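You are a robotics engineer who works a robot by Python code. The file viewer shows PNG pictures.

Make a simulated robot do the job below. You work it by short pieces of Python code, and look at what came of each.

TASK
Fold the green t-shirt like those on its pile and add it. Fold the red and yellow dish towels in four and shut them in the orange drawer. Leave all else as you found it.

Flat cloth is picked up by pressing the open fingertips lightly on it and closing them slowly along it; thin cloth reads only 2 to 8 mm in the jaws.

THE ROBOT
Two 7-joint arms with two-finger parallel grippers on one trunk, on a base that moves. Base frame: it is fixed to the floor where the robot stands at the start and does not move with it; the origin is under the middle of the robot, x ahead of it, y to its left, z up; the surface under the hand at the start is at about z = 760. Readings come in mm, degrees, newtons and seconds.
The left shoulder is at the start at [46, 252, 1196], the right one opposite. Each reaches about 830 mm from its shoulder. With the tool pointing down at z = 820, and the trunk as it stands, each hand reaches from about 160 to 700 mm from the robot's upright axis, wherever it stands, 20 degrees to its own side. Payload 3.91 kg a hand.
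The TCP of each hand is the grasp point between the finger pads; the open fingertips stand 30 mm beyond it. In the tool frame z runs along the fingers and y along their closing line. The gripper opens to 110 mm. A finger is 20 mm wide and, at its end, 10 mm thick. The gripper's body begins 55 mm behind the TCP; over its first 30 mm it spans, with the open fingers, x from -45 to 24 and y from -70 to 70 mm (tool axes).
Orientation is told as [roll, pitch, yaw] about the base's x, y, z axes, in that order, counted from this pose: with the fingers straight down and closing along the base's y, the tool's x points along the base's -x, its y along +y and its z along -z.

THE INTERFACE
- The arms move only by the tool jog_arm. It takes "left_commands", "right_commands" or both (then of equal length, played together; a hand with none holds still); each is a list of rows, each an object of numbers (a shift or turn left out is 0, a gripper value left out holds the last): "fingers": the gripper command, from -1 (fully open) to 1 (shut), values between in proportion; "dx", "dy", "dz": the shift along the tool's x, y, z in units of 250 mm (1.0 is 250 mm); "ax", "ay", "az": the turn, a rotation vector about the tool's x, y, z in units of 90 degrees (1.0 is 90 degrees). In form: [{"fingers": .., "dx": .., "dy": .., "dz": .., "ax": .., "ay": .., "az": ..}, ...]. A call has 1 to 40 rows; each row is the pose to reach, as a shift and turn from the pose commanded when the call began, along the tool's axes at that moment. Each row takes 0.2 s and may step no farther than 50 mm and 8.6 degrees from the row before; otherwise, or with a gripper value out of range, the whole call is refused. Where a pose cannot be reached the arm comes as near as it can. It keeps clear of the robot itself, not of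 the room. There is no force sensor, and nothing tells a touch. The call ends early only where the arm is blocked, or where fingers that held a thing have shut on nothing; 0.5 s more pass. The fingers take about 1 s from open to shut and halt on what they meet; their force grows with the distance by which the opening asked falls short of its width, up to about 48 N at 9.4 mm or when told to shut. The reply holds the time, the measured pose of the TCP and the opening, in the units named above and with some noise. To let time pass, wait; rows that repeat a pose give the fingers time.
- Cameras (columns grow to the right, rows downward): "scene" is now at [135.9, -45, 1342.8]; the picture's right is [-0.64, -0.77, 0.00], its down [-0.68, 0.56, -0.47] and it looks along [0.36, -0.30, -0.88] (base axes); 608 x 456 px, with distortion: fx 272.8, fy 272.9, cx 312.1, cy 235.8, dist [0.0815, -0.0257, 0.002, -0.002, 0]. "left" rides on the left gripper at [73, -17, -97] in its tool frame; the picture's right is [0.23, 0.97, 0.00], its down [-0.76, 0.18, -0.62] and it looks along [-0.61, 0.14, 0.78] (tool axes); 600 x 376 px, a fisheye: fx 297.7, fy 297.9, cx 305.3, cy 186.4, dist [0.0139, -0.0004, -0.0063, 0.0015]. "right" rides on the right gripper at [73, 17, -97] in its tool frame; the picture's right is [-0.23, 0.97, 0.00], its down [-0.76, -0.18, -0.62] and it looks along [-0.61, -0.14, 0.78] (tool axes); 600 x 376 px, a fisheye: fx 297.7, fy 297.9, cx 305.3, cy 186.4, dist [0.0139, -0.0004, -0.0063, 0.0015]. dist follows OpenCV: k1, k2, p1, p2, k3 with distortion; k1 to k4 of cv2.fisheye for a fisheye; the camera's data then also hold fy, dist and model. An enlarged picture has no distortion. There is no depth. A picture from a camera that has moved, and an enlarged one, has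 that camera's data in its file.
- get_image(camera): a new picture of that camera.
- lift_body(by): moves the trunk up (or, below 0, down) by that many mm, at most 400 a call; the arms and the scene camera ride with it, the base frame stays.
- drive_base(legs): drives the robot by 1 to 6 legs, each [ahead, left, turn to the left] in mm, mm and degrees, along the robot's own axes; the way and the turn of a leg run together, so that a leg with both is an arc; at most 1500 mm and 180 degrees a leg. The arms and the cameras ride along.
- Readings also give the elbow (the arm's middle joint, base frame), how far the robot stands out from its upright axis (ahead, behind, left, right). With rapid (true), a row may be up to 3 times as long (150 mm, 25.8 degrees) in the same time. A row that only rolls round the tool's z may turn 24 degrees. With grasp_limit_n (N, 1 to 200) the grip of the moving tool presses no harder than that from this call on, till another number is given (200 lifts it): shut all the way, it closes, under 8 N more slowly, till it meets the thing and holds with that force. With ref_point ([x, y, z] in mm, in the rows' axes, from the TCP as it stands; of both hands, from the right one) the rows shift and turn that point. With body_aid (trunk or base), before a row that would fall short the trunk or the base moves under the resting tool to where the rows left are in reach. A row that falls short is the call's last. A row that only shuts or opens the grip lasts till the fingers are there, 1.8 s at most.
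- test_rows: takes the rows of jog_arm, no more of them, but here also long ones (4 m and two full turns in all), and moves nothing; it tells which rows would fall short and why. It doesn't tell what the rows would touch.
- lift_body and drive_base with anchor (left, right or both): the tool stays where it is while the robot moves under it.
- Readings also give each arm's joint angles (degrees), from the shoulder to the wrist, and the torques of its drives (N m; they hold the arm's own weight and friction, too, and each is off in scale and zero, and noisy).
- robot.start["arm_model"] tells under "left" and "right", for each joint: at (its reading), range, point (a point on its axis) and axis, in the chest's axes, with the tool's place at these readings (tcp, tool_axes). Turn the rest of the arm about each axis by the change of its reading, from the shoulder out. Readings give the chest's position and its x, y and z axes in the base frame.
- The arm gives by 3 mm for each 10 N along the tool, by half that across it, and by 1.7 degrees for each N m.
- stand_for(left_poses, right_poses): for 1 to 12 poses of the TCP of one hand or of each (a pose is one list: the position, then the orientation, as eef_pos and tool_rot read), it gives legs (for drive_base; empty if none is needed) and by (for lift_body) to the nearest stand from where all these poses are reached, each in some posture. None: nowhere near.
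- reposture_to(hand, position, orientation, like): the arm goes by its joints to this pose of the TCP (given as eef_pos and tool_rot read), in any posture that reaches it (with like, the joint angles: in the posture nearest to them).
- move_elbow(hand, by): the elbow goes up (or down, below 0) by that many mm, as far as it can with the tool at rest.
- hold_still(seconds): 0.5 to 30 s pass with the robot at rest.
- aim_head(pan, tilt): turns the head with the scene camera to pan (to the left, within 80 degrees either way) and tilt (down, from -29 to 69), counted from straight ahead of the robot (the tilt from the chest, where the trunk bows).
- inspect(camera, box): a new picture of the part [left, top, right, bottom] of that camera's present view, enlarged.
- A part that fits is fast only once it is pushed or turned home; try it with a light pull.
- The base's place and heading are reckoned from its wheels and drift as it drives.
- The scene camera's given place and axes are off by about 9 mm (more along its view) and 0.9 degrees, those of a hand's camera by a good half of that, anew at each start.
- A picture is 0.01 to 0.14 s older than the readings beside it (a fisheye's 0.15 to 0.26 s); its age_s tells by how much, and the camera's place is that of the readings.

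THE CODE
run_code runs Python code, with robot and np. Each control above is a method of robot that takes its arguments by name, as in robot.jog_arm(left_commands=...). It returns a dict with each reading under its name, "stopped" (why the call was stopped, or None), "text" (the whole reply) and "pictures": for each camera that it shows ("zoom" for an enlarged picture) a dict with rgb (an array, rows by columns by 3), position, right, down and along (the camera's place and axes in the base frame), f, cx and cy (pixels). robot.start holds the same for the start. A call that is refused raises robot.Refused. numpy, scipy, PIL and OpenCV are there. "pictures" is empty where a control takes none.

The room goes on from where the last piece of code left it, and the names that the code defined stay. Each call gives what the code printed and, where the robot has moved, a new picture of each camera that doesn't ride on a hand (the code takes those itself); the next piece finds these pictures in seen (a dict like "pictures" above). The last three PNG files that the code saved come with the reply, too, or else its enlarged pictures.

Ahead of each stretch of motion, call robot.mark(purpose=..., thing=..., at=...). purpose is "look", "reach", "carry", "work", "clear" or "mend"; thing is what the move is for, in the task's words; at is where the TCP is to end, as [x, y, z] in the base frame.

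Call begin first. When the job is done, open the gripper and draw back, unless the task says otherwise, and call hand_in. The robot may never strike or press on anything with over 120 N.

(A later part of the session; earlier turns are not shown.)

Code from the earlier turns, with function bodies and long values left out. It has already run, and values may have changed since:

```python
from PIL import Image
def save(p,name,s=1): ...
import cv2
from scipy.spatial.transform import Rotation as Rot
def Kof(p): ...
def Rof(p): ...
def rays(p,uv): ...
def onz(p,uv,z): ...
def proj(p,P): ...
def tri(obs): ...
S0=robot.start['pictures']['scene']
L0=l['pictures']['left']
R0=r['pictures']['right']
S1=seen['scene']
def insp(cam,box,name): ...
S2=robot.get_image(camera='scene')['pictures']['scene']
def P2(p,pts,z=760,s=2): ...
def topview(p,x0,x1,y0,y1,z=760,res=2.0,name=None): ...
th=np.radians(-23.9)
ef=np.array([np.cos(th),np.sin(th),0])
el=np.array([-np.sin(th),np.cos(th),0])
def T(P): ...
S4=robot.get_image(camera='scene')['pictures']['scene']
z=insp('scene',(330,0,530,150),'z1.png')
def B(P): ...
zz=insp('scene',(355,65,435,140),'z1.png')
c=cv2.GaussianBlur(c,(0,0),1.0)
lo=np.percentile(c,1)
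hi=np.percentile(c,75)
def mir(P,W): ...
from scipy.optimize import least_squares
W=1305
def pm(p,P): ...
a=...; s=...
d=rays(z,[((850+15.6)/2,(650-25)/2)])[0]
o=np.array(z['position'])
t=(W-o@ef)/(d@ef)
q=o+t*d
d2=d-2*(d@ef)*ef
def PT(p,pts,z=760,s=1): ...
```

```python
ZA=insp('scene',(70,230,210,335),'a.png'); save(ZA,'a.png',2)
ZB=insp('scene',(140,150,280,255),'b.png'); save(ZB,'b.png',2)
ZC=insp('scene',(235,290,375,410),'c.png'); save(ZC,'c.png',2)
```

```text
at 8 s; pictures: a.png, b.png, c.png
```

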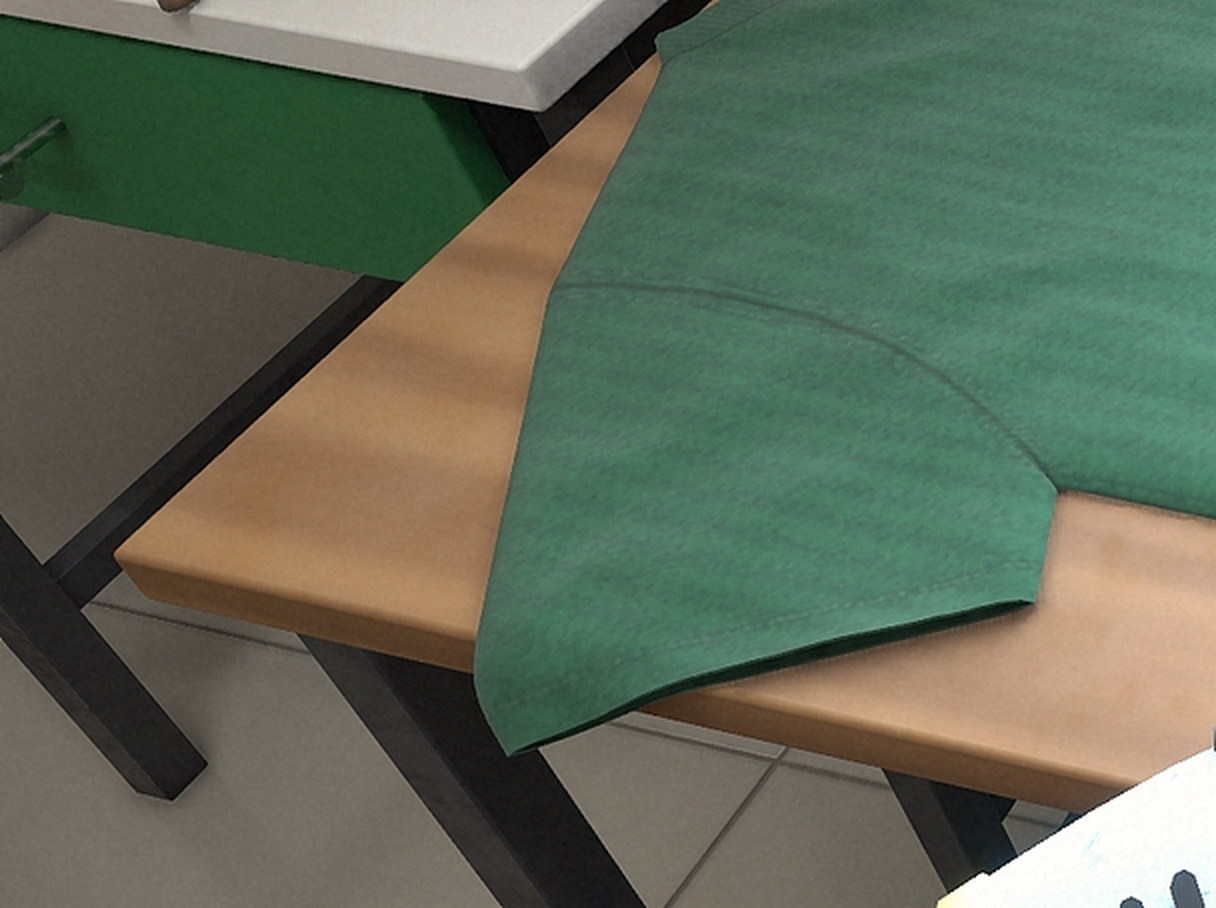

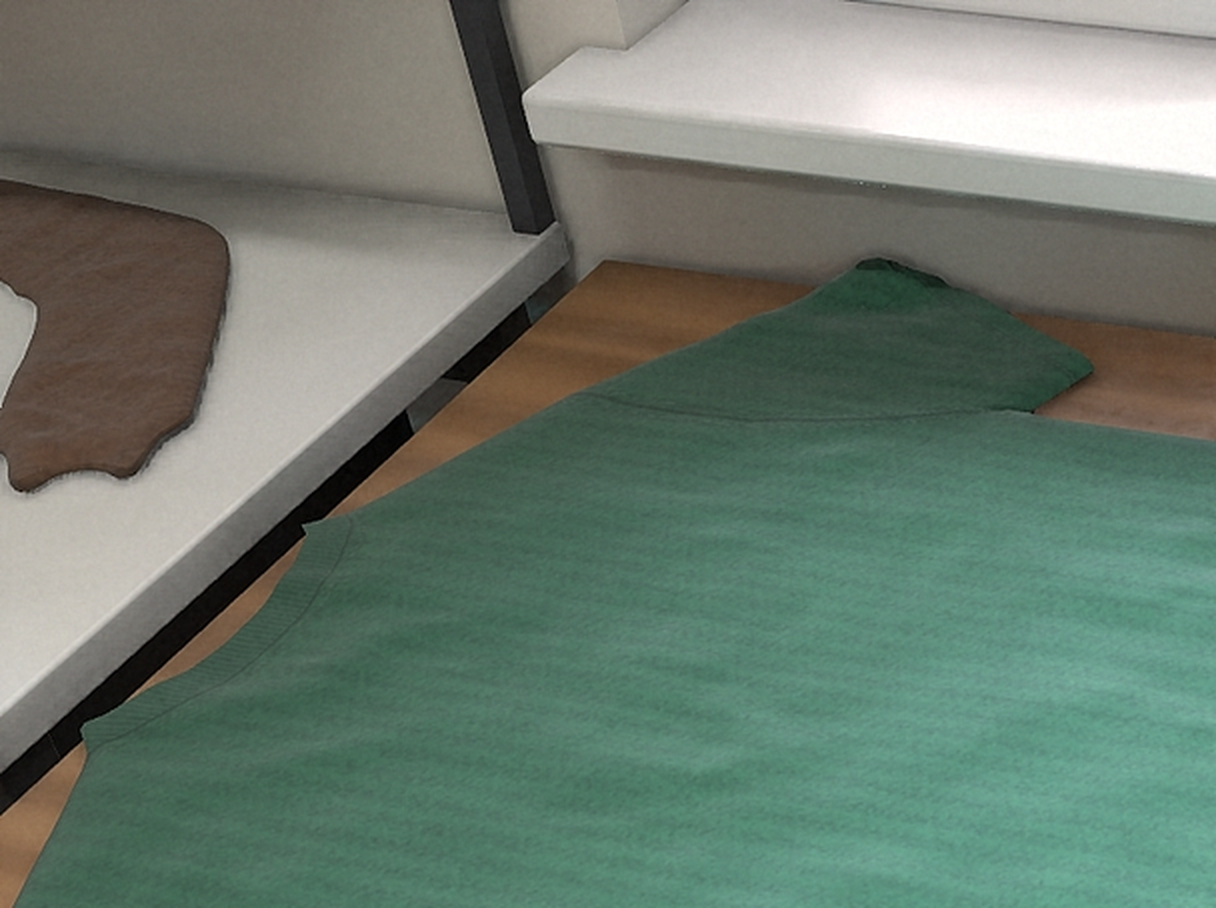

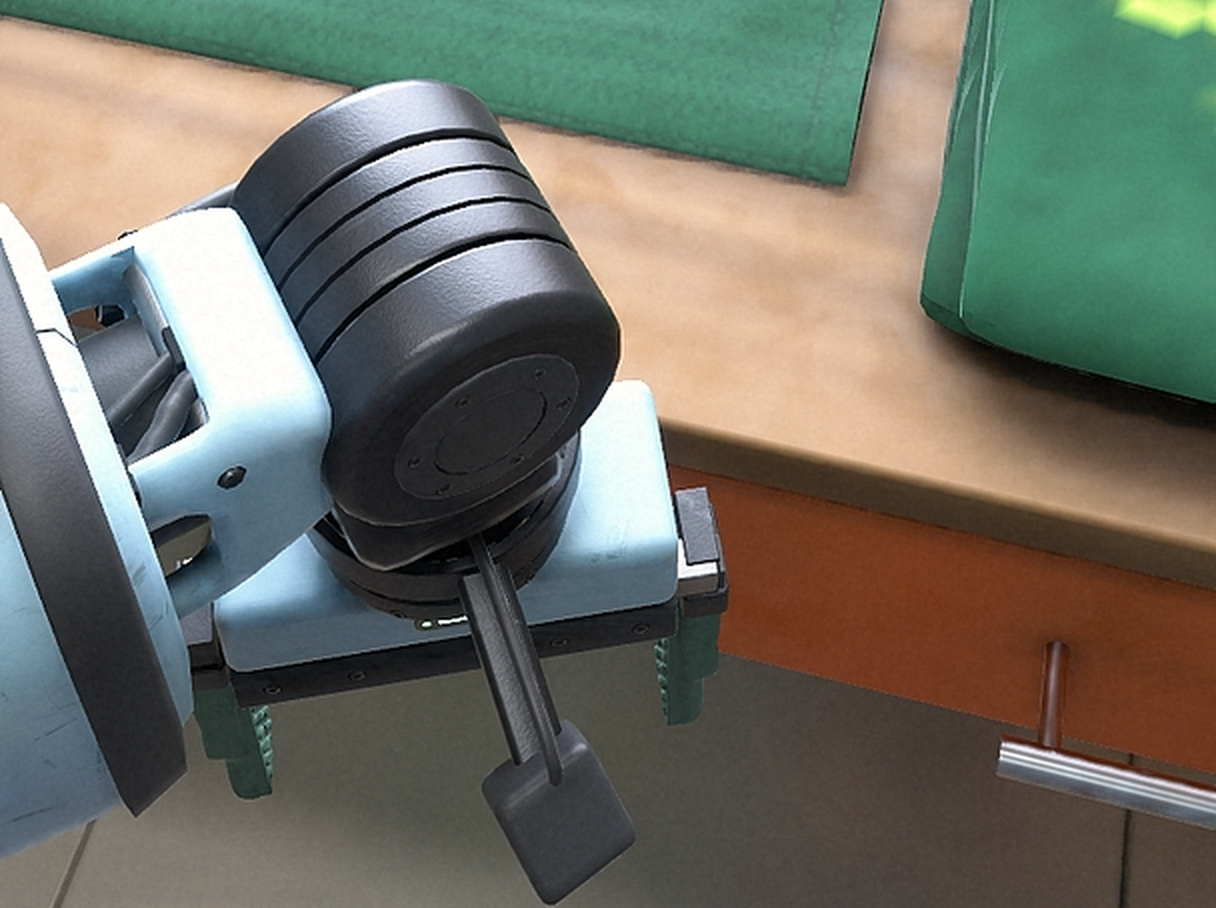

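```python
ZD=insp('scene',(330,240,490,370),'a.png'); save(ZD,'a.png',2)
ZE=insp('scene',(400,330,570,456),'b.png'); save(ZE,'b.png',2)
ZF=insp('scene',(335,160,515,260),'c.png'); save(ZF,'c.png',2)
```

```text
at 8 s; pictures: a.png, b.png, c.png
```

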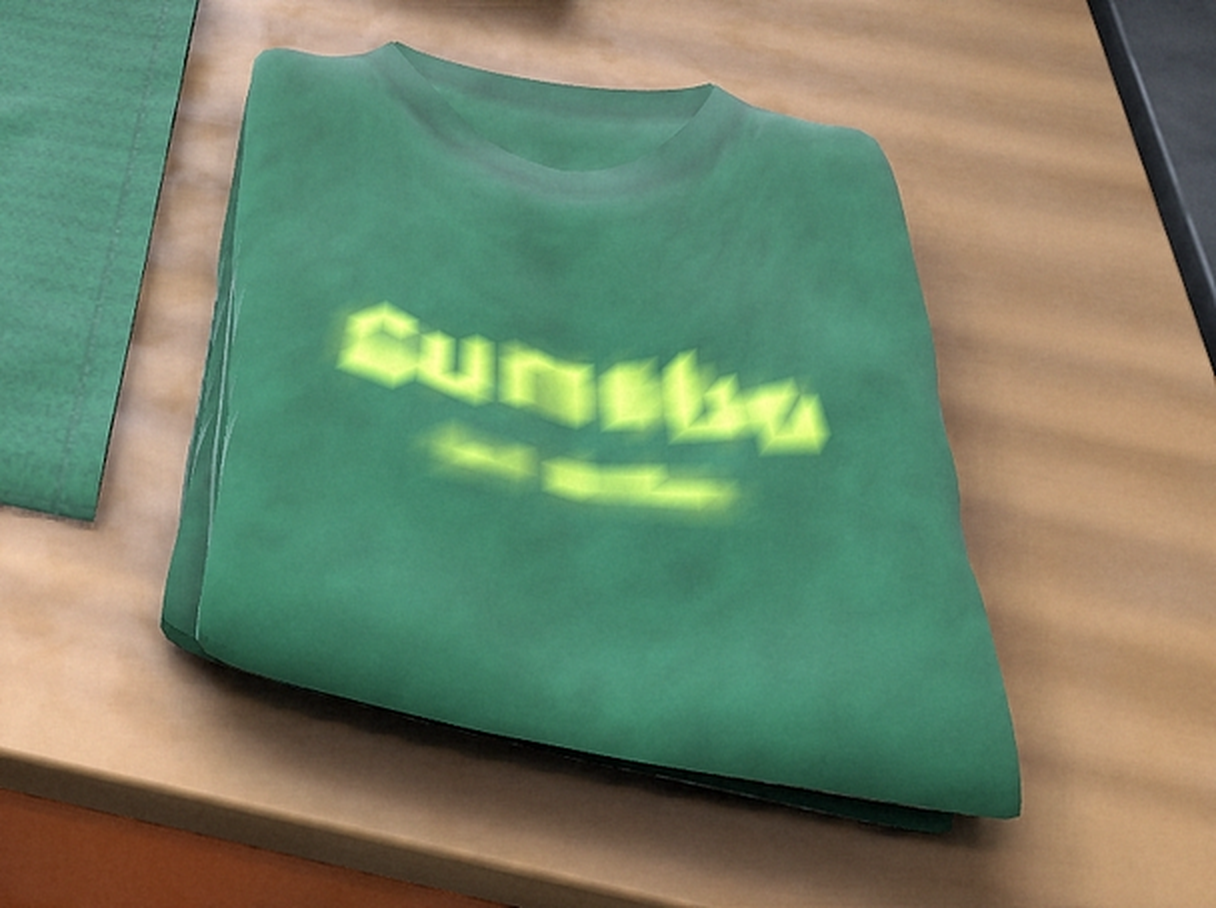

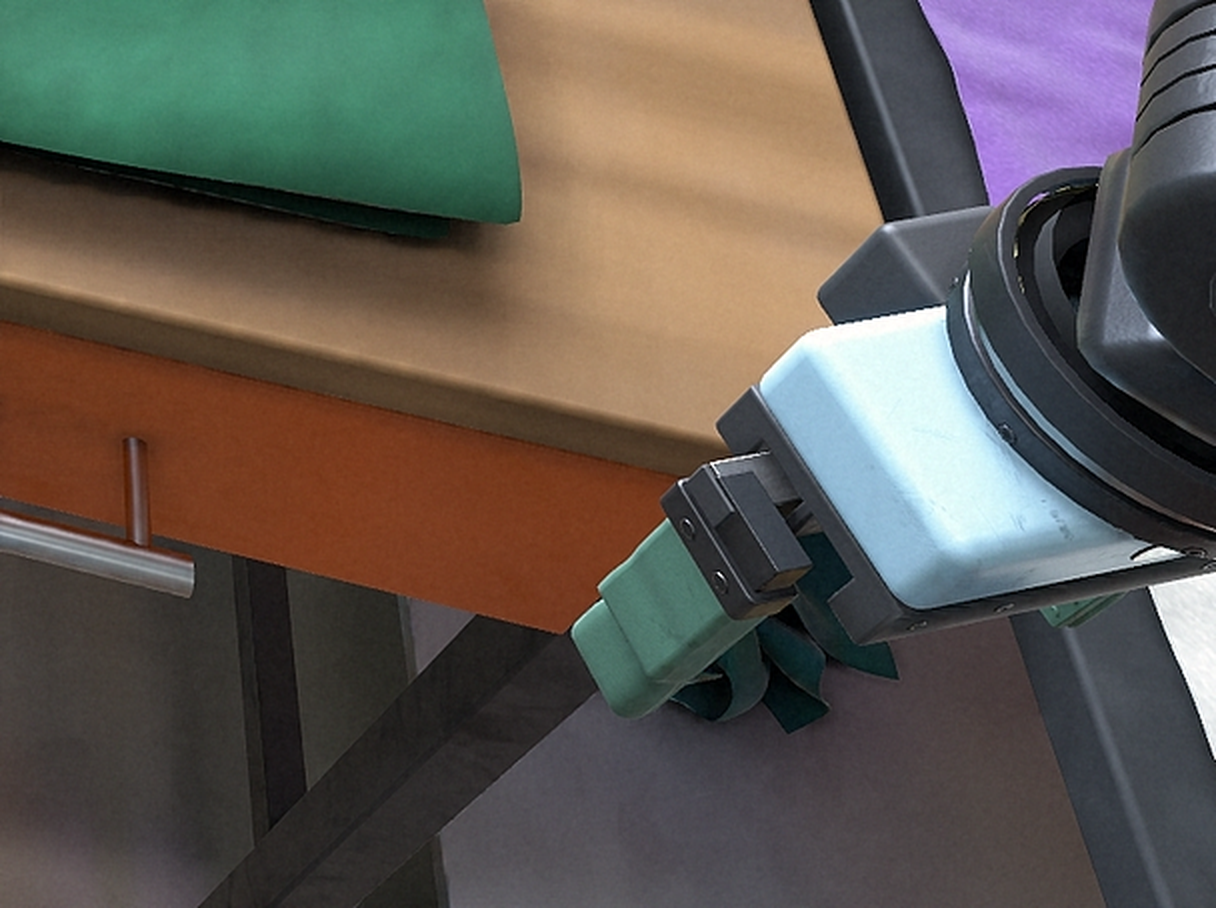

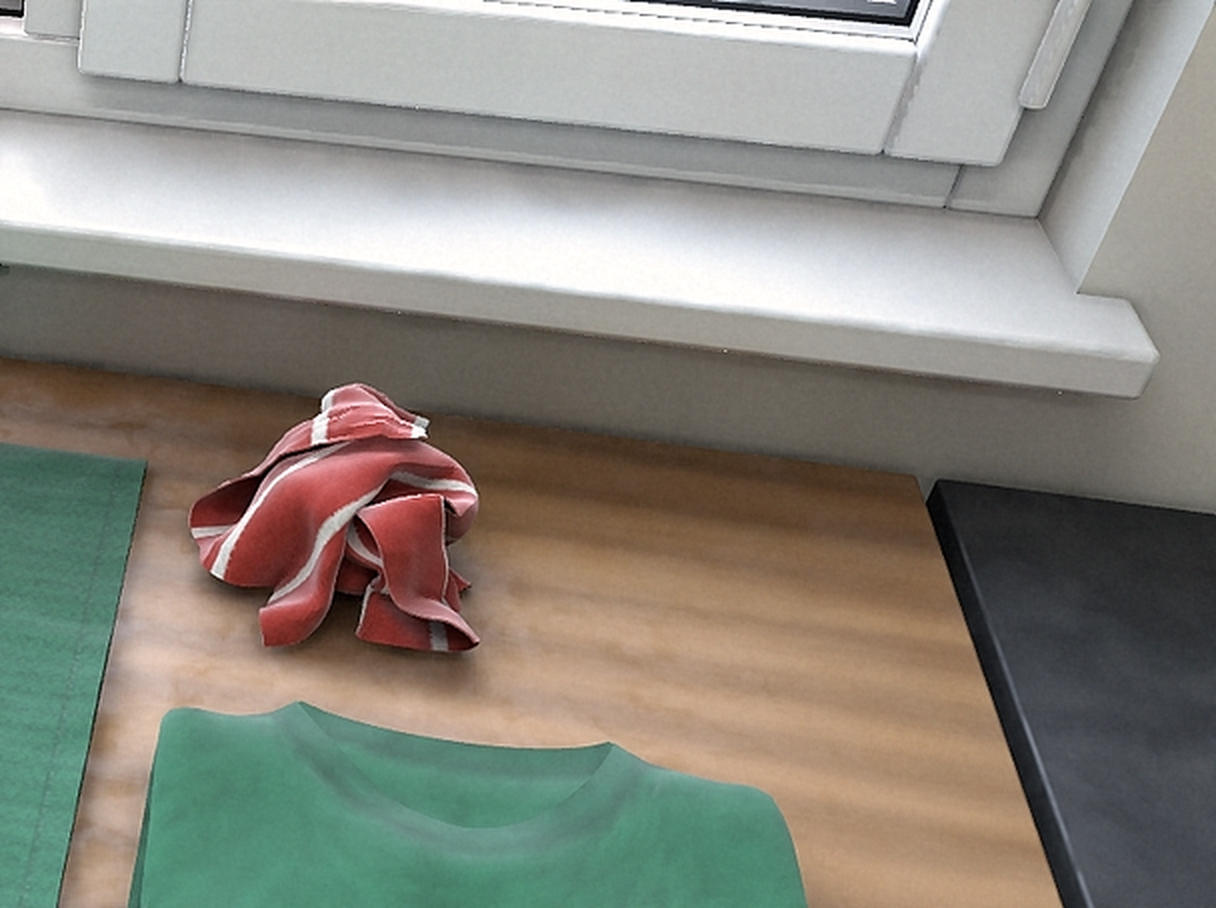

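```python
R0m=np.diag([-1.,1,-1])
def RM(rpy): return Rot.from_euler('xyz',rpy,degrees=True).as_matrix()@R0m
def RPY(R): return Rot.from_matrix(R@R0m.T).as_euler('xyz',degrees=True)
st=a
def tool(h,s=None):
    s=s or st; return np.array(s[h+'_eef_pos'],float),RM(s[h+'_tool_rot'])
p,R=tool('left'); print('L tips',proj(ZC,[p+R@[8,60,29],p+R@[8,-60,29]])*2)
p,R=tool('right'); print('R tip',proj(ZE,[p+R@[9,65,28],p+R@[-9,65,28]])*2)
print('ZA corner,neck,shoulder,sleeve edge,tip,sleeve low,armpit',PT(ZA,[(114,553),(663,66),(551,290),(476,640),(511,755),(1035,602),(1057,490),(1130,785)],s=2))
print('ZB corner,necks,shoulder,tip,low,armpit',PT(ZB,[(604,261),(85,752),(325,518),(575,394),(875,258),(1094,372),(1033,411)],s=2))
print('hem near',PT(ZC,[(846,185),(665,420),(1210,545)],s=2),'hem far, corner',PT(ZF,[(147,461),(917,475)],s=2))
for zz_ in (770,790,810): print('pile',zz_,PT(ZD,[(200,648),(1020,815),(875,135),(258,52),(394,42),(712,83)],z=zz_,s=2).ravel())
print('pile bottom',PT(ZD,[(170,642),(950,830)],z=763,s=2))
# triangulate with the hand cameras
print('handle end L',T(tri([(ZC,(500,379)),(L0,(103,53))])[0]), tri([(ZC,(500,379)),(L0,(103,53))])[1])
print('handle end L (R cam)',T(tri([(ZC,(500,379)),(R0,(513,153))])[0]), tri([(ZC,(500,379)),(R0,(513,153))])[1])
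print('post',T(tri([(ZE,(67,220)),(R0,(404,156))])[0]))
```

```text
Traceback (most recent call last):
  File "code13", line 8, in <module>
    p,R=tool('left'); print('L tips',proj(ZC,[p+R@[8,60,29],p+R@[8,-60,29]])*2)
        ~~~~^^^^^^^^
  File "code13", line 7, in tool
    s=s or st; return np.array(s[h+'_eef_pos'],float),RM(s[h+'_tool_rot'])
                               ~^^^^^^^^^^^^^^
TypeError: tuple indices must be integers or slices, not str
at 8 s; pictures: none, as the robot has not moved
```

```python
st=robot.get_image(camera='scene'); print(list(st.keys()))
if 'left_eef_pos' not in st: st=robot.start
p,R=tool('left'); print('L tips',proj(ZC,[p+R@[8,60,29],p+R@[8,-60,29]])*2)
p,R=tool('right'); print('R tip',proj(ZE,[p+R@[9,65,28],p+R@[-9,65,28]])*2)
print('ZA corner,neck,shoulder,sleeve edge,tip,sleeve low,armpit',PT(ZA,[(114,553),(663,66),(551,290),(476,640),(511,755),(1035,602),(1057,490),(1130,785)],s=2))
print('ZB corner,necks,shoulder,tip,low,armpit',PT(ZB,[(604,261),(85,752),(325,518),(575,394),(875,258),(1094,372),(1033,411)],s=2))
print('hem near',PT(ZC,[(846,185),(665,420),(1210,545)],s=2),'hem far, corner',PT(ZF,[(147,461),(917,475)],s=2))
for zz_ in (770,790,810): print('pile',zz_,PT(ZD,[(200,648),(1020,815),(875,135),(258,52),(394,42),(712,83)],z=zz_,s=2).ravel())
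print('pile bottom',PT(ZD,[(170,642),(950,830)],z=763,s=2))
print('handle end L',T(tri([(ZC,(500,379)),(L0,(103,53))])[0]), tri([(ZC,(500,379)),(L0,(103,53))])[1])
print('handle end L (R cam)',T(tri([(ZC,(500,379)),(R0,(513,153))])[0]), tri([(ZC,(500,379)),(R0,(513,153))])[1])
print('post',T(tri([(ZE,(67,220)),(R0,(404,156))])[0]))
```

```text
['stopped', 'text', 'taken', 'pictures']
L tips [[223.  799. ]
 [663.8 714.3]]
R tip [[651.3 707.1]
 [603.4 621.9]]
ZA corner,neck,shoulder,sleeve edge,tip,sleeve low,armpit [[491.4 777.6 760. ]
 [740.9 769.7 760. ]
 [624.7 725.2 760. ]
 [490.6 641.1 760. ]
 [458.3 601.1 760. ]
 [544.6 481.9 760. ]
 [586.4 500.  760. ]
 [492.9 418.4 760. ]]
ZB corner,necks,shoulder,tip,low,armpit [[1159.   777.9  760. ]
 [ 742.4  772.5  760. ]
 [ 911.2  778.   760. ]
 [1034.6  723.1  760. ]
 [1196.6  639.2  760. ]
 [1114.9  483.9  760. ]
 [1073.7  499.6  760. ]]
hem near [[590.4  97.2 760. ]
 [495.  135.9 760. ]
 [495.5 -26.9 760. ]] hem far, corner [[1071.   100.9  760. ]
 [1160.4 -318.4  760. ]]
pile 770 [ 542.1   52.   770.   546.3 -210.7  770.   862.3 -203.8  770.   851.6   67.   770.   873.7    6.2  770.   880.1 -135.9  770. ]
pile 790 [ 529.8   52.1  790.   533.8 -201.9  790.   839.3 -195.2  790.   829.    66.6  790.   850.4    7.9  790.   856.6 -129.6  790. ]
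pile 810 [ 517.4   52.3  810.   521.3 -193.1  810.   816.4 -186.6  810.   806.4   66.3  810.   827.1    9.5  810.   833.  -123.3  810. ]
pile bottom [[ 546.2   62.4  763. ]
 [ 540.  -191.   763. ]]
handle end L [459.2  20.9 673.3] [0.6, 0.6]
handle end L (R cam) [464.7  20.5 671.7] [5.1, 5.1]
post [ 508.2 -122.2  663. ]
at 8 s; pictures: none, as the robot has not moved
```

```python
from scipy.interpolate import PchipInterpolator
from scipy.spatial.transform import Slerp
RZ=Rot.from_euler('z',th).as_matrix()
HS=('left','right')
cmd={h:list(tool(h,robot.start)) for h in HS}; grip={'left':110.,'right':110.}
st=robot.start
def sync(s,hs=HS):
    global st
    st=s
    for h in hs: cmd[h]=list(tool(h,s))
def fv(w): return float(np.clip(1-2*w/110.,-1,1))
def poseT(h,measured=False):
    p,R=tool(h) if measured else cmd[h]
    return T(p),RPY(RZ.T@R)
def baseT():
    x,y,hd=st['robot x, y, heading']; return T([x,y,0])[:2],hd-np.degrees(th)
def show(full=False):
    for h in HS:
        p,r=poseT(h,True); c,_=poseT(h)
        print(h[0],'T',p,r,'err',p-c,'w',st[h+'_grip_width'],'elb',T(st[h+'_elbow']))
        if full: print('   q',st[h+'_joint angles'],'tau',st[h+'_joint torques'])
    print('base',baseT(),'chest',T(st['chest position']),'clock',st['clock'],'stopped',st['stopped'])
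def mkrows(L=None,R=None,v=35,w=7,frame='T',ease=True,minrows=2):
    W={'left':L,'right':R}; W={h:x for h,x in W.items() if x}
    K={}
    for h,wp in W.items():
        ps=[cmd[h][0]];Rs=[cmd[h][1]];gs=[grip[h]]
        for q in wp:
            pos,rpy=q[0],q[1]; g=q[2] if len(q)>2 else None
            ps.append(ps[-1] if pos is None else (B(pos) if frame=='T' else np.array(pos,float)))
            if rpy is None: Rs.append(Rs[-1])
            else:
                M=np.array(rpy,float); M=M if M.shape==(3,3) else RM(M)
                Rs.append(RZ@M if frame=='T' else M)
            gs.append(gs[-1] if g is None else g)
        K[h]=(np.array(ps),Rot.from_matrix(np.array(Rs)),np.array(gs,float))
    n=len(next(iter(K.values()))[0]); cost=np.full(n-1,0.05)
    for h,(ps,Rs,gs) in K.items():
        assert len(ps)==n
        cost=np.maximum(cost,np.linalg.norm(np.diff(ps,axis=0),axis=1)/v)
        cost=np.maximum(cost,np.degrees((Rs[:-1].inv()*Rs[1:]).magnitude())/w)
        cost=np.maximum(cost,np.abs(np.diff(gs))/25)
    t=np.r_[0,np.cumsum(cost)]
    N=max(minrows,int(np.ceil(t[-1]+(1.5 if ease else 0))))
    while True:
        sp=np.ones(N)
        if ease and N>=4: sp[0]=sp[-1]=0.45; sp[1]=sp[-2]=0.85
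        s=np.minimum(np.cumsum(sp)/sp.sum()*t[-1],t[-1]); out={};ok=True;ends={}
        for h,(ps,Rs,gs) in K.items():
            P=PchipInterpolator(t,ps)(s) if n>2 else ps[0]+np.outer(s/t[-1],ps[1]-ps[0])
            Q=Slerp(t,Rs)(s); G=np.interp(s,t,gs)
            d=(P-ps[0])@cmd[h][1]; rv=(Rs[0].inv()*Q).as_rotvec()
            if np.linalg.norm(np.diff(np.r_[ps[:1],P],axis=0),axis=1).max()>49: ok=False
            QQ=Rot.concatenate([Rs[0],Q])
            if np.degrees((QQ[:-1].inv()*QQ[1:]).magnitude()).max()>8.4: ok=False
            out[h]=[dict(dx=d[i,0]/250,dy=d[i,1]/250,dz=d[i,2]/250,ax=rv[i,0]/np.pi*2,ay=rv[i,1]/np.pi*2,az=rv[i,2]/np.pi*2,fingers=fv(G[i])) for i in range(N)]
            out[h]=[{k:float(x) for k,x in r_.items()} for r_ in out[h]]
            ends[h]=(ps[-1],Rs[-1].as_matrix(),gs[-1])
        if ok: break
        N+=1
    return out,ends
def test(L=None,R=None,**k):
    out,ends=mkrows(L,R,**k); N=len(next(iter(out.values())))
    if N>40:
        idx=np.linspace(0,N-1,40).round().astype(int); out={h:[x[i] for i in idx] for h,x in out.items()}
    r_=robot.test_rows(**{h+'_commands':x for h,x in out.items()}); print(N,'rows:',r_['text']); return r_
def go(L=None,R=None,extra={},quiet=False,**k):
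    global st
    out,ends=mkrows(L,R,**k); N=len(next(iter(out.values()))); assert N<=40,N
    s=robot.jog_arm(**{h+'_commands':x for h,x in out.items()},**extra); st=s
    for h,(p,Rm,g) in ends.items():
        cmd[h]=[p,Rm]; grip[h]=g
    if s['stopped'] or 'short' in s['text']:
        print('!!',s['stopped'],[x for x in s['text'].split('\n') if ':' not in x[:28] or 'short' in x]); sync(s,list(ends))
    if not quiet: show()
    return s
def mark(p,thing,atT): robot.mark(purpose=p,thing=thing,at=[float(x) for x in B(atT)])
def pic(c): return robot.get_image(camera=c)['pictures'][c]
def topT(p,x0,x1,y0,y1,z=760,res=1.0,name=None,grid=50):
    xs=np.arange(x1,x0,-res); ys=np.arange(y1,y0,-res)
    Y,X=np.meshgrid(ys,xs); P=B(np.c_[X.ravel(),Y.ravel(),np.full(X.size,z)])
    c=(P-np.array(p['position']))@Rof(p).T
    uv=proj(p,P).astype(np.float32)
    bad=(c[:,2]<=0)|(np.hypot(c[:,0],c[:,1])/np.maximum(c[:,2],1e-6)>(1.6 if p.get('model')!='fisheye' else 20)); uv[bad]=-10
    im=np.ascontiguousarray(cv2.remap(p['rgb'],uv[:,0].reshape(X.shape),uv[:,1].reshape(X.shape),cv2.INTER_CUBIC))
    if grid:
        ov=im.copy()
        for x in np.arange(np.ceil(x0/grid)*grid,x1,grid):
            r_=int(round((x1-x)/res)); cv2.line(ov,(0,r_),(im.shape[1],r_),(255,255,255),1)
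        for y in np.arange(np.ceil(y0/grid)*grid,y1,grid):
            c_=int(round((y1-y)/res)); cv2.line(ov,(c_,0),(c_,im.shape[0]),(255,255,255),1)
        im=cv2.addWeighted(im,0.78,ov,0.22,0)
        for x in np.arange(np.ceil(x0/grid)*grid,x1,grid): cv2.putText(im,str(int(x)),(2,int((x1-x)/res)-2),0,0.42,(255,255,0),1,cv2.LINE_AA)
        for y in np.arange(np.ceil(y0/grid)*grid,y1,grid): cv2.putText(im,str(int(y)),(int((y1-y)/res)+2,12),0,0.42,(255,255,0),1,cv2.LINE_AA)
    if name: save(im,name)
    return im
def onx(p,uv,x,s=1):
    d=rays(p,(np.array(uv,float)+.5)/s-.5);o=np.array(p['position']);return T(o+d*((x-o@ef)/(d@ef))[:,None])
print('leg',onx(ZA,[(300,635),(530,905),(640,905)],520,2))
print('drawer',onx(ZE,[(570,634),(0,497)],505,2), onx(L0,[(240,137),(212,220)],505))
Lr=[([425,60,850],[0,-10,10],90),([440,190,900],[0,-30,25],55)]
Rr=[([340,-360,900],[0,-10,0],90),([500,-215,900],[0,-30,0],55)]
test(Lr,Rr,frame='B',v=45)
```

```text
leg [[520.  779.  679.4]
 [520.  766.  510.2]
 [520.  705.  534.9]]
drawer [[ 505.  -277.7  596.2]
 [ 505.   -91.7  591.5]] [[505.  166.6 599. ]
 [505.  166.8 726.7]]
9 rows: every row is in reach
at 8 s; pictures: scene
```

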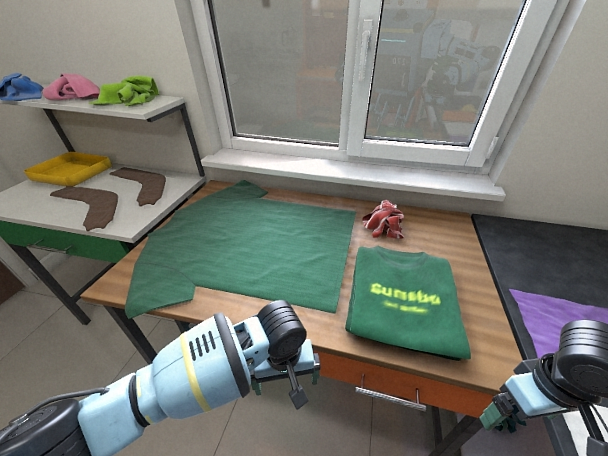

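```python
def leg_to(xT,yT,hdT=0):
    x,y,hd=st['robot x, y, heading']; d=B([xT,yT,0])[:2]-np.array([x,y]); h=np.radians(hd)
    d=np.array([[np.cos(h),np.sin(h)],[-np.sin(h),np.cos(h)]])@d
    t=np.radians((hdT+np.degrees(th)-hd+180)%360-180)
    if abs(t)>1e-4:
        V=np.array([[np.sin(t),-(1-np.cos(t))],[1-np.cos(t),np.sin(t)]])/t; d=np.linalg.solve(V,d)
    return [float(d[0]),float(d[1]),float(np.degrees(t))]
def drive(xT,yT,hdT=0,**k):
    s=robot.drive_base(legs=[leg_to(xT,yT,hdT)],**k); sync(s); show(); return s
mark('reach','the green t-shirt',[507,585,790])
Lr=[([425,70,855],[0,-10,0],90),([415,225,900],[0,-30,0],55)]
Rr=[([340,-360,900],[0,-10,0],90),([495,-225,900],[0,-30,0],55)]
go(Lr,Rr,frame='B',v=45)
s=drive(70,360); print(st['stands out'])
robot.aim_head(pan=0,tilt=50)
Lp=pic('left');Rp=pic('right');Sp=pic('scene'); save(Lp,'l.png',1.5);save(Rp,'r.png',1.5);save(Sp,'s.png',2)
```

```text
l T [288.2 374.  900.3] [ -0.2 -30.1  23.9] err [-0.1  0.2  0.3] w 55.0 elb [ -17.2  554.4 1066.8]
r T [543.7  -5.1 900.2] [ -0.  -29.9  23.9] err [-0.   0.1  0.2] w 55.0 elb [ 359.6 -317.6  963.1]
base (array([-2.1,  1.5]), np.float64(23.799999999999997)) chest [  24.7   11.2 1202.3] clock 10.2 stopped None
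l T [485.4 584.9 899.6] [ -0.2 -30.    0.1] err [0. 0. 0.] w 55.0 elb [ 278.7  871.7 1066.1]
r T [565.7 135.3 900.4] [ -0.1 -29.9   0.1] err [0. 0. 0.] w 55.0 elb [270.7 -78.  963. ]
base (array([ 70.6, 361.8]), np.float64(-0.10000000000000142)) chest [  97.8  359.9 1202.3] clock 13.5 stopped None
[520.0, 280.0, 580.0, 510.0]
at 15 s; pictures: scene, l.png, r.png, s.png
```

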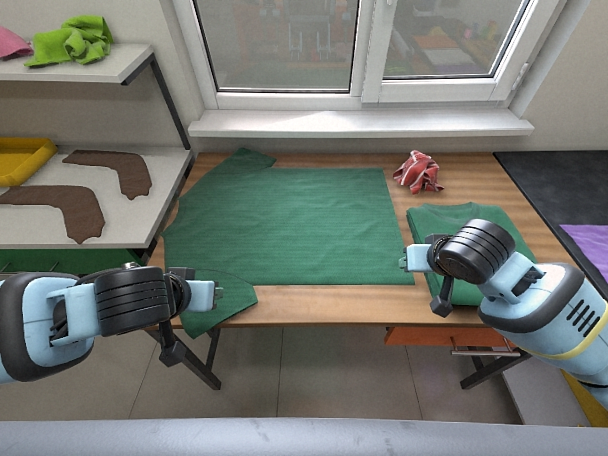

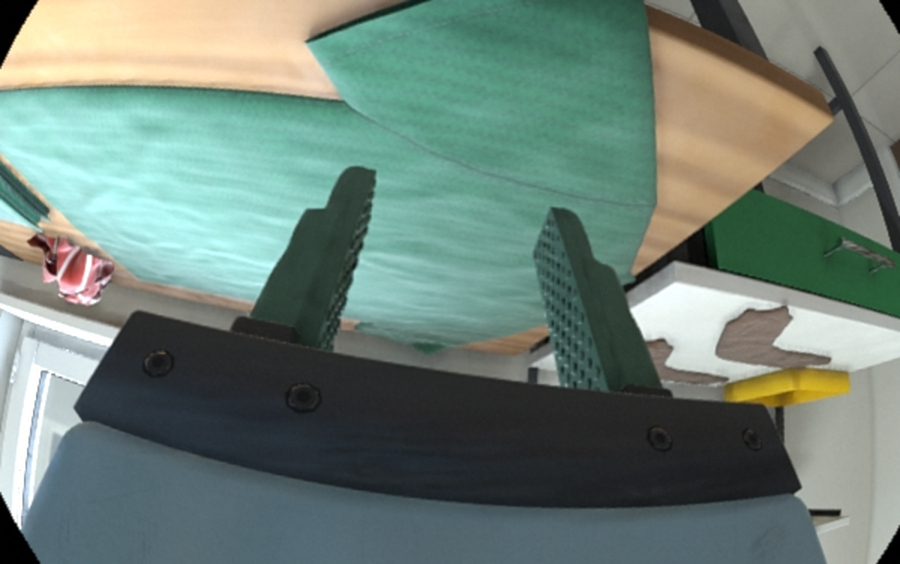

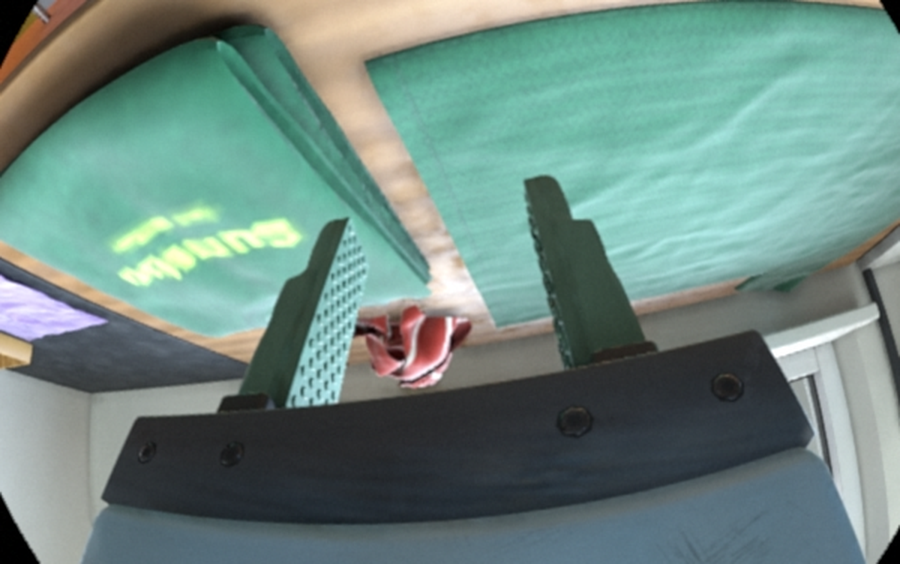

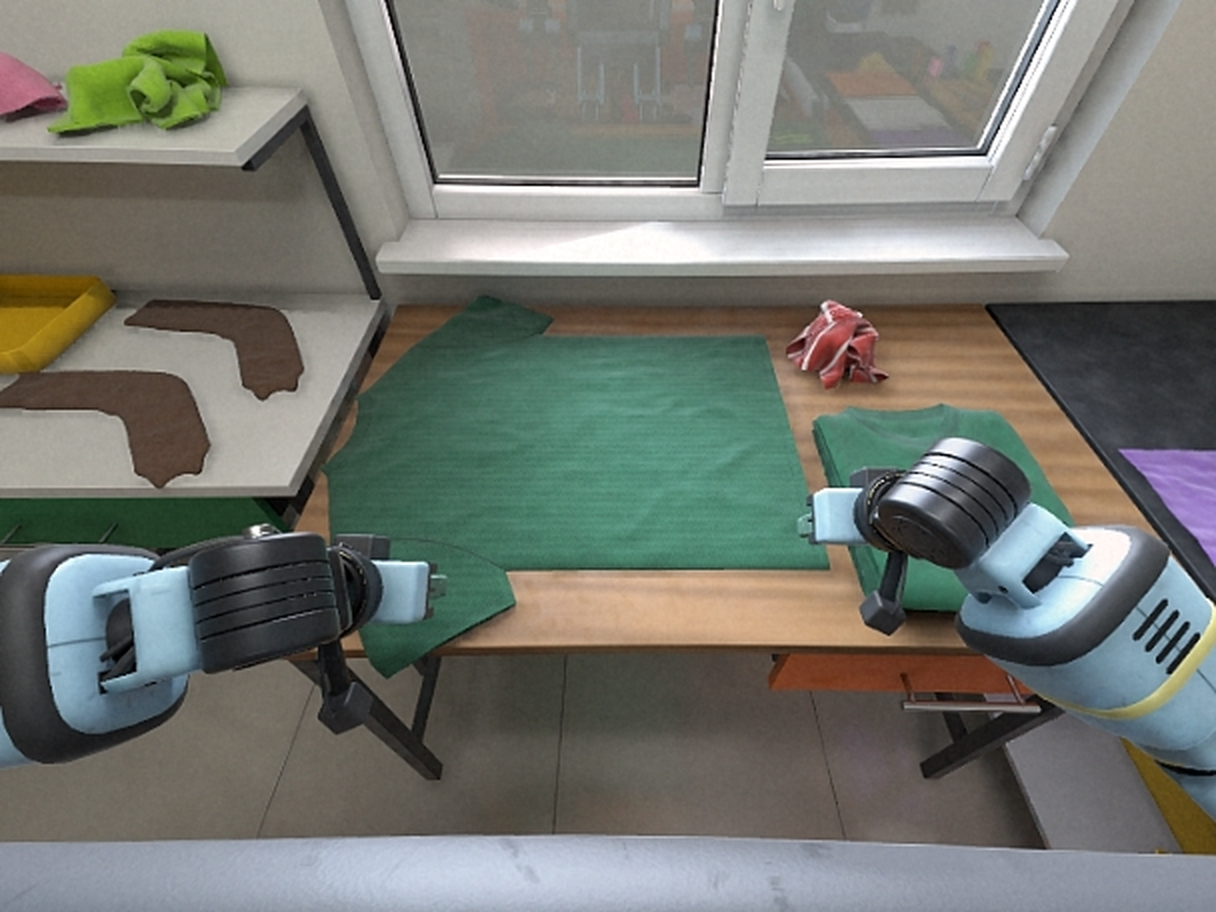

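```python
def tr(*obs):
    x,e=tri([(p,(np.array(uv,float)+.5)/s-.5) for p,uv,s in obs]); return T(x),e
print('sleeve low',tr((Lp,(306,41),1.5),(Sp,(515,604),2),(ZA,(1035,602),2)))
print('armpit',tr((Lp,(345,99),1.5),(Sp,(505,571),2),(ZA,(1057,490),2)))
print('shoulder',tr((Lp,(657,205),1.5),(ZA,(551,290),2)))
print('corner',tr((Lp,(834,118),1.5),(ZA,(114,553),2)))
print('hem',tr((Rp,(366,61),1.5),(Sp,(829,569),2),(ZC,(846,185),2)))
print('hem far',tr((Rp,(496,327),1.5),(Sp,(765,336),2),(ZF,(147,461),2)))
print('pile top corner',tr((Rp,(217,38),1.5),(ZD,(200,648),2)))
print('pile collar L',tr((Sp,(850,406),2),(ZD,(394,42),2)),'R',tr((Sp,(942,404),2),(ZD,(712,83),2)))
print('sill L',tr((Sp,(377,260),2),(ZB,(524,97),2)),'sill R',tr((Sp,(1068,256),2),(ZF,(1158,355),2)))
print('shelf',tr((Sp,(236,153),2),(S1,(366,283),2)),'white',tr((Sp,(287,488),2),(ZA,(524,72),2)))
print(PT(Lp,[(306,41),(345,99),(657,205),(834,118),(650,8)],762,1.5),PT(Rp,[(366,61)],762,1.5))
print(PT(Sp,[(515,604),(505,571),(829,569),(765,336),(543,335),(397,305),(985,304),(600,645)],762,2))
print('legs',PT(Sp,[(441,778),(922,777)],0,2))
zp=robot.inspect(camera='right',box=[100,0,320,220])['pictures']['zoom']; save(zp,'z.png',1.5)
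```

```text
sleeve low (array([546. , 488.9, 750.4]), [0.4, 4.5, 4.2])
armpit (array([593.2, 510.4, 746.2]), [2.2, 4.1, 2.4])
shoulder (array([661.3, 781.4, 716.9]), [6.4, 6.4])
corner (array([ 207.8,  158.2, 1283.6]), [7.1, 7.1])
hem (array([594.1,  97.9, 754.7]), [6.8, 7.0, 0.4])
hem far (array([1042.4,  105.8,  779.5]), [6.0, 9.6, 6.3])
pile top corner (array([532.2,  51.8, 790.6]), [2.4, 2.4])
pile collar L (array([874.1,   6.4, 766.3]), [2.5, 2.5]) R (array([ 881.4, -136.4,  764.3]), [3.5, 3.5])
sill L (array([1140.1,  786.8,  857.2]), [2.9, 2.9]) sill R (array([1149.2, -399.6,  854.2]), [2.0, 2.0])
shelf (array([ 963.4,  818.3, 1088.2]), [4.8, 4.8]) white (array([719.8, 820.9, 757.8]), [5.3, 5.3])
[[536.2 493.1 762. ]
 [578.7 515.3 762. ]
 [611.1 746.4 762. ]
 [470.6 794.3 762. ]
 [465.9 652.3 762. ]] [[595.5  94.9 762. ]]
[[ 535.6  487.6  762. ]
 [ 579.4  505.9  762. ]
 [ 583.8  107.   762. ]
 [1057.   108.5  762. ]
 [1059.5  506.2  762. ]
 [1146.6  785.9  762. ]
 [1147.4 -308.2  762. ]
 [ 485.9  385.9  762. ]]
legs [[ 513.7  755.3    0. ]
 [ 521.8 -284.9    0. ]]
at 15 s; pictures: z.png
```

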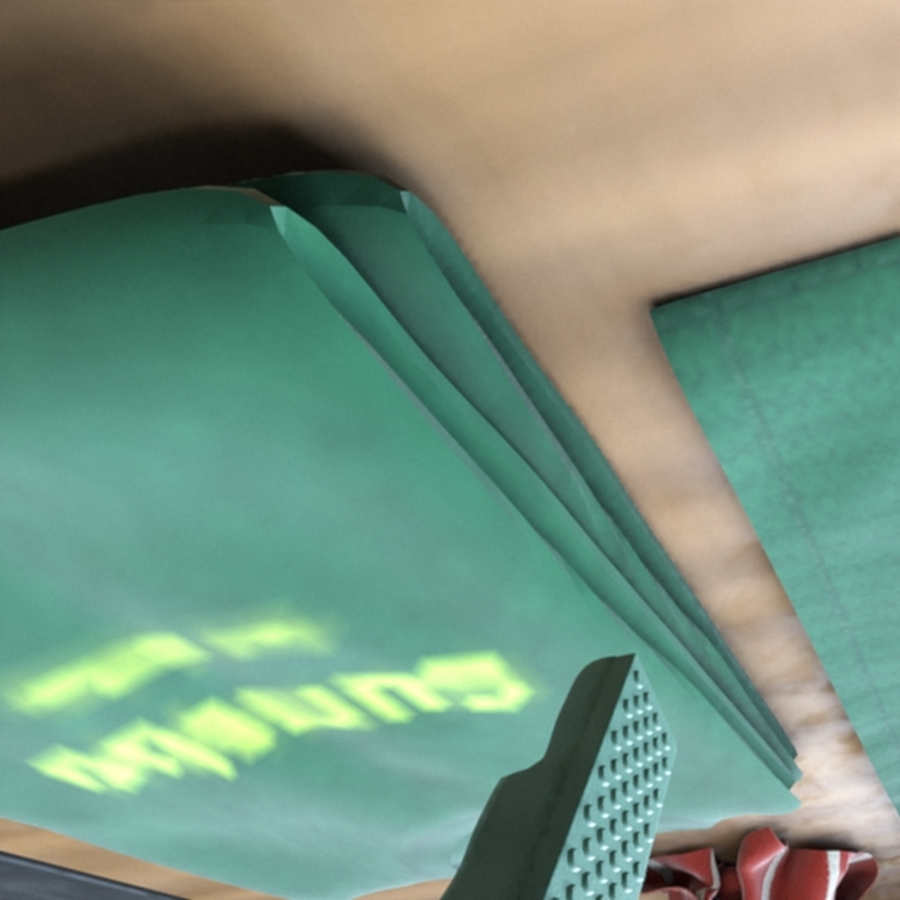

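```python
def overlay(p,pts,name,s=2,col=(255,0,0)):
    im=np.ascontiguousarray(np.array(Image.fromarray(p['rgb']).resize((int(p['rgb'].shape[1]*s),int(p['rgb'].shape[0]*s)),Image.LANCZOS)))
    for u in (proj(p,pts)+.5)*s-.5: cv2.circle(im,(int(round(u[0])),int(round(u[1]))),3,col,-1)
    save(im,name)
for h,nm in (('left','l.png'),('right','r.png')):
    zq=robot.inspect(camera=h,box=[180,80,420,230])['pictures']['zoom']
    p,R=tool(h); w=27.5
    overlay(zq,[p+R@[x,sg*y,30] for x in (10,-10) for sg in (1,-1) for y in (w,w+10)]+[p+R@[10,sg*w,0] for sg in (1,-1)],nm,2)
    globals()['ZQ'+h[0]]=zq
ZG=insp('scene',(360,300,540,410),'g.png'); save(ZG,'g.png',2)
```

```text
at 15 s; pictures: l.png, r.png, g.png
```

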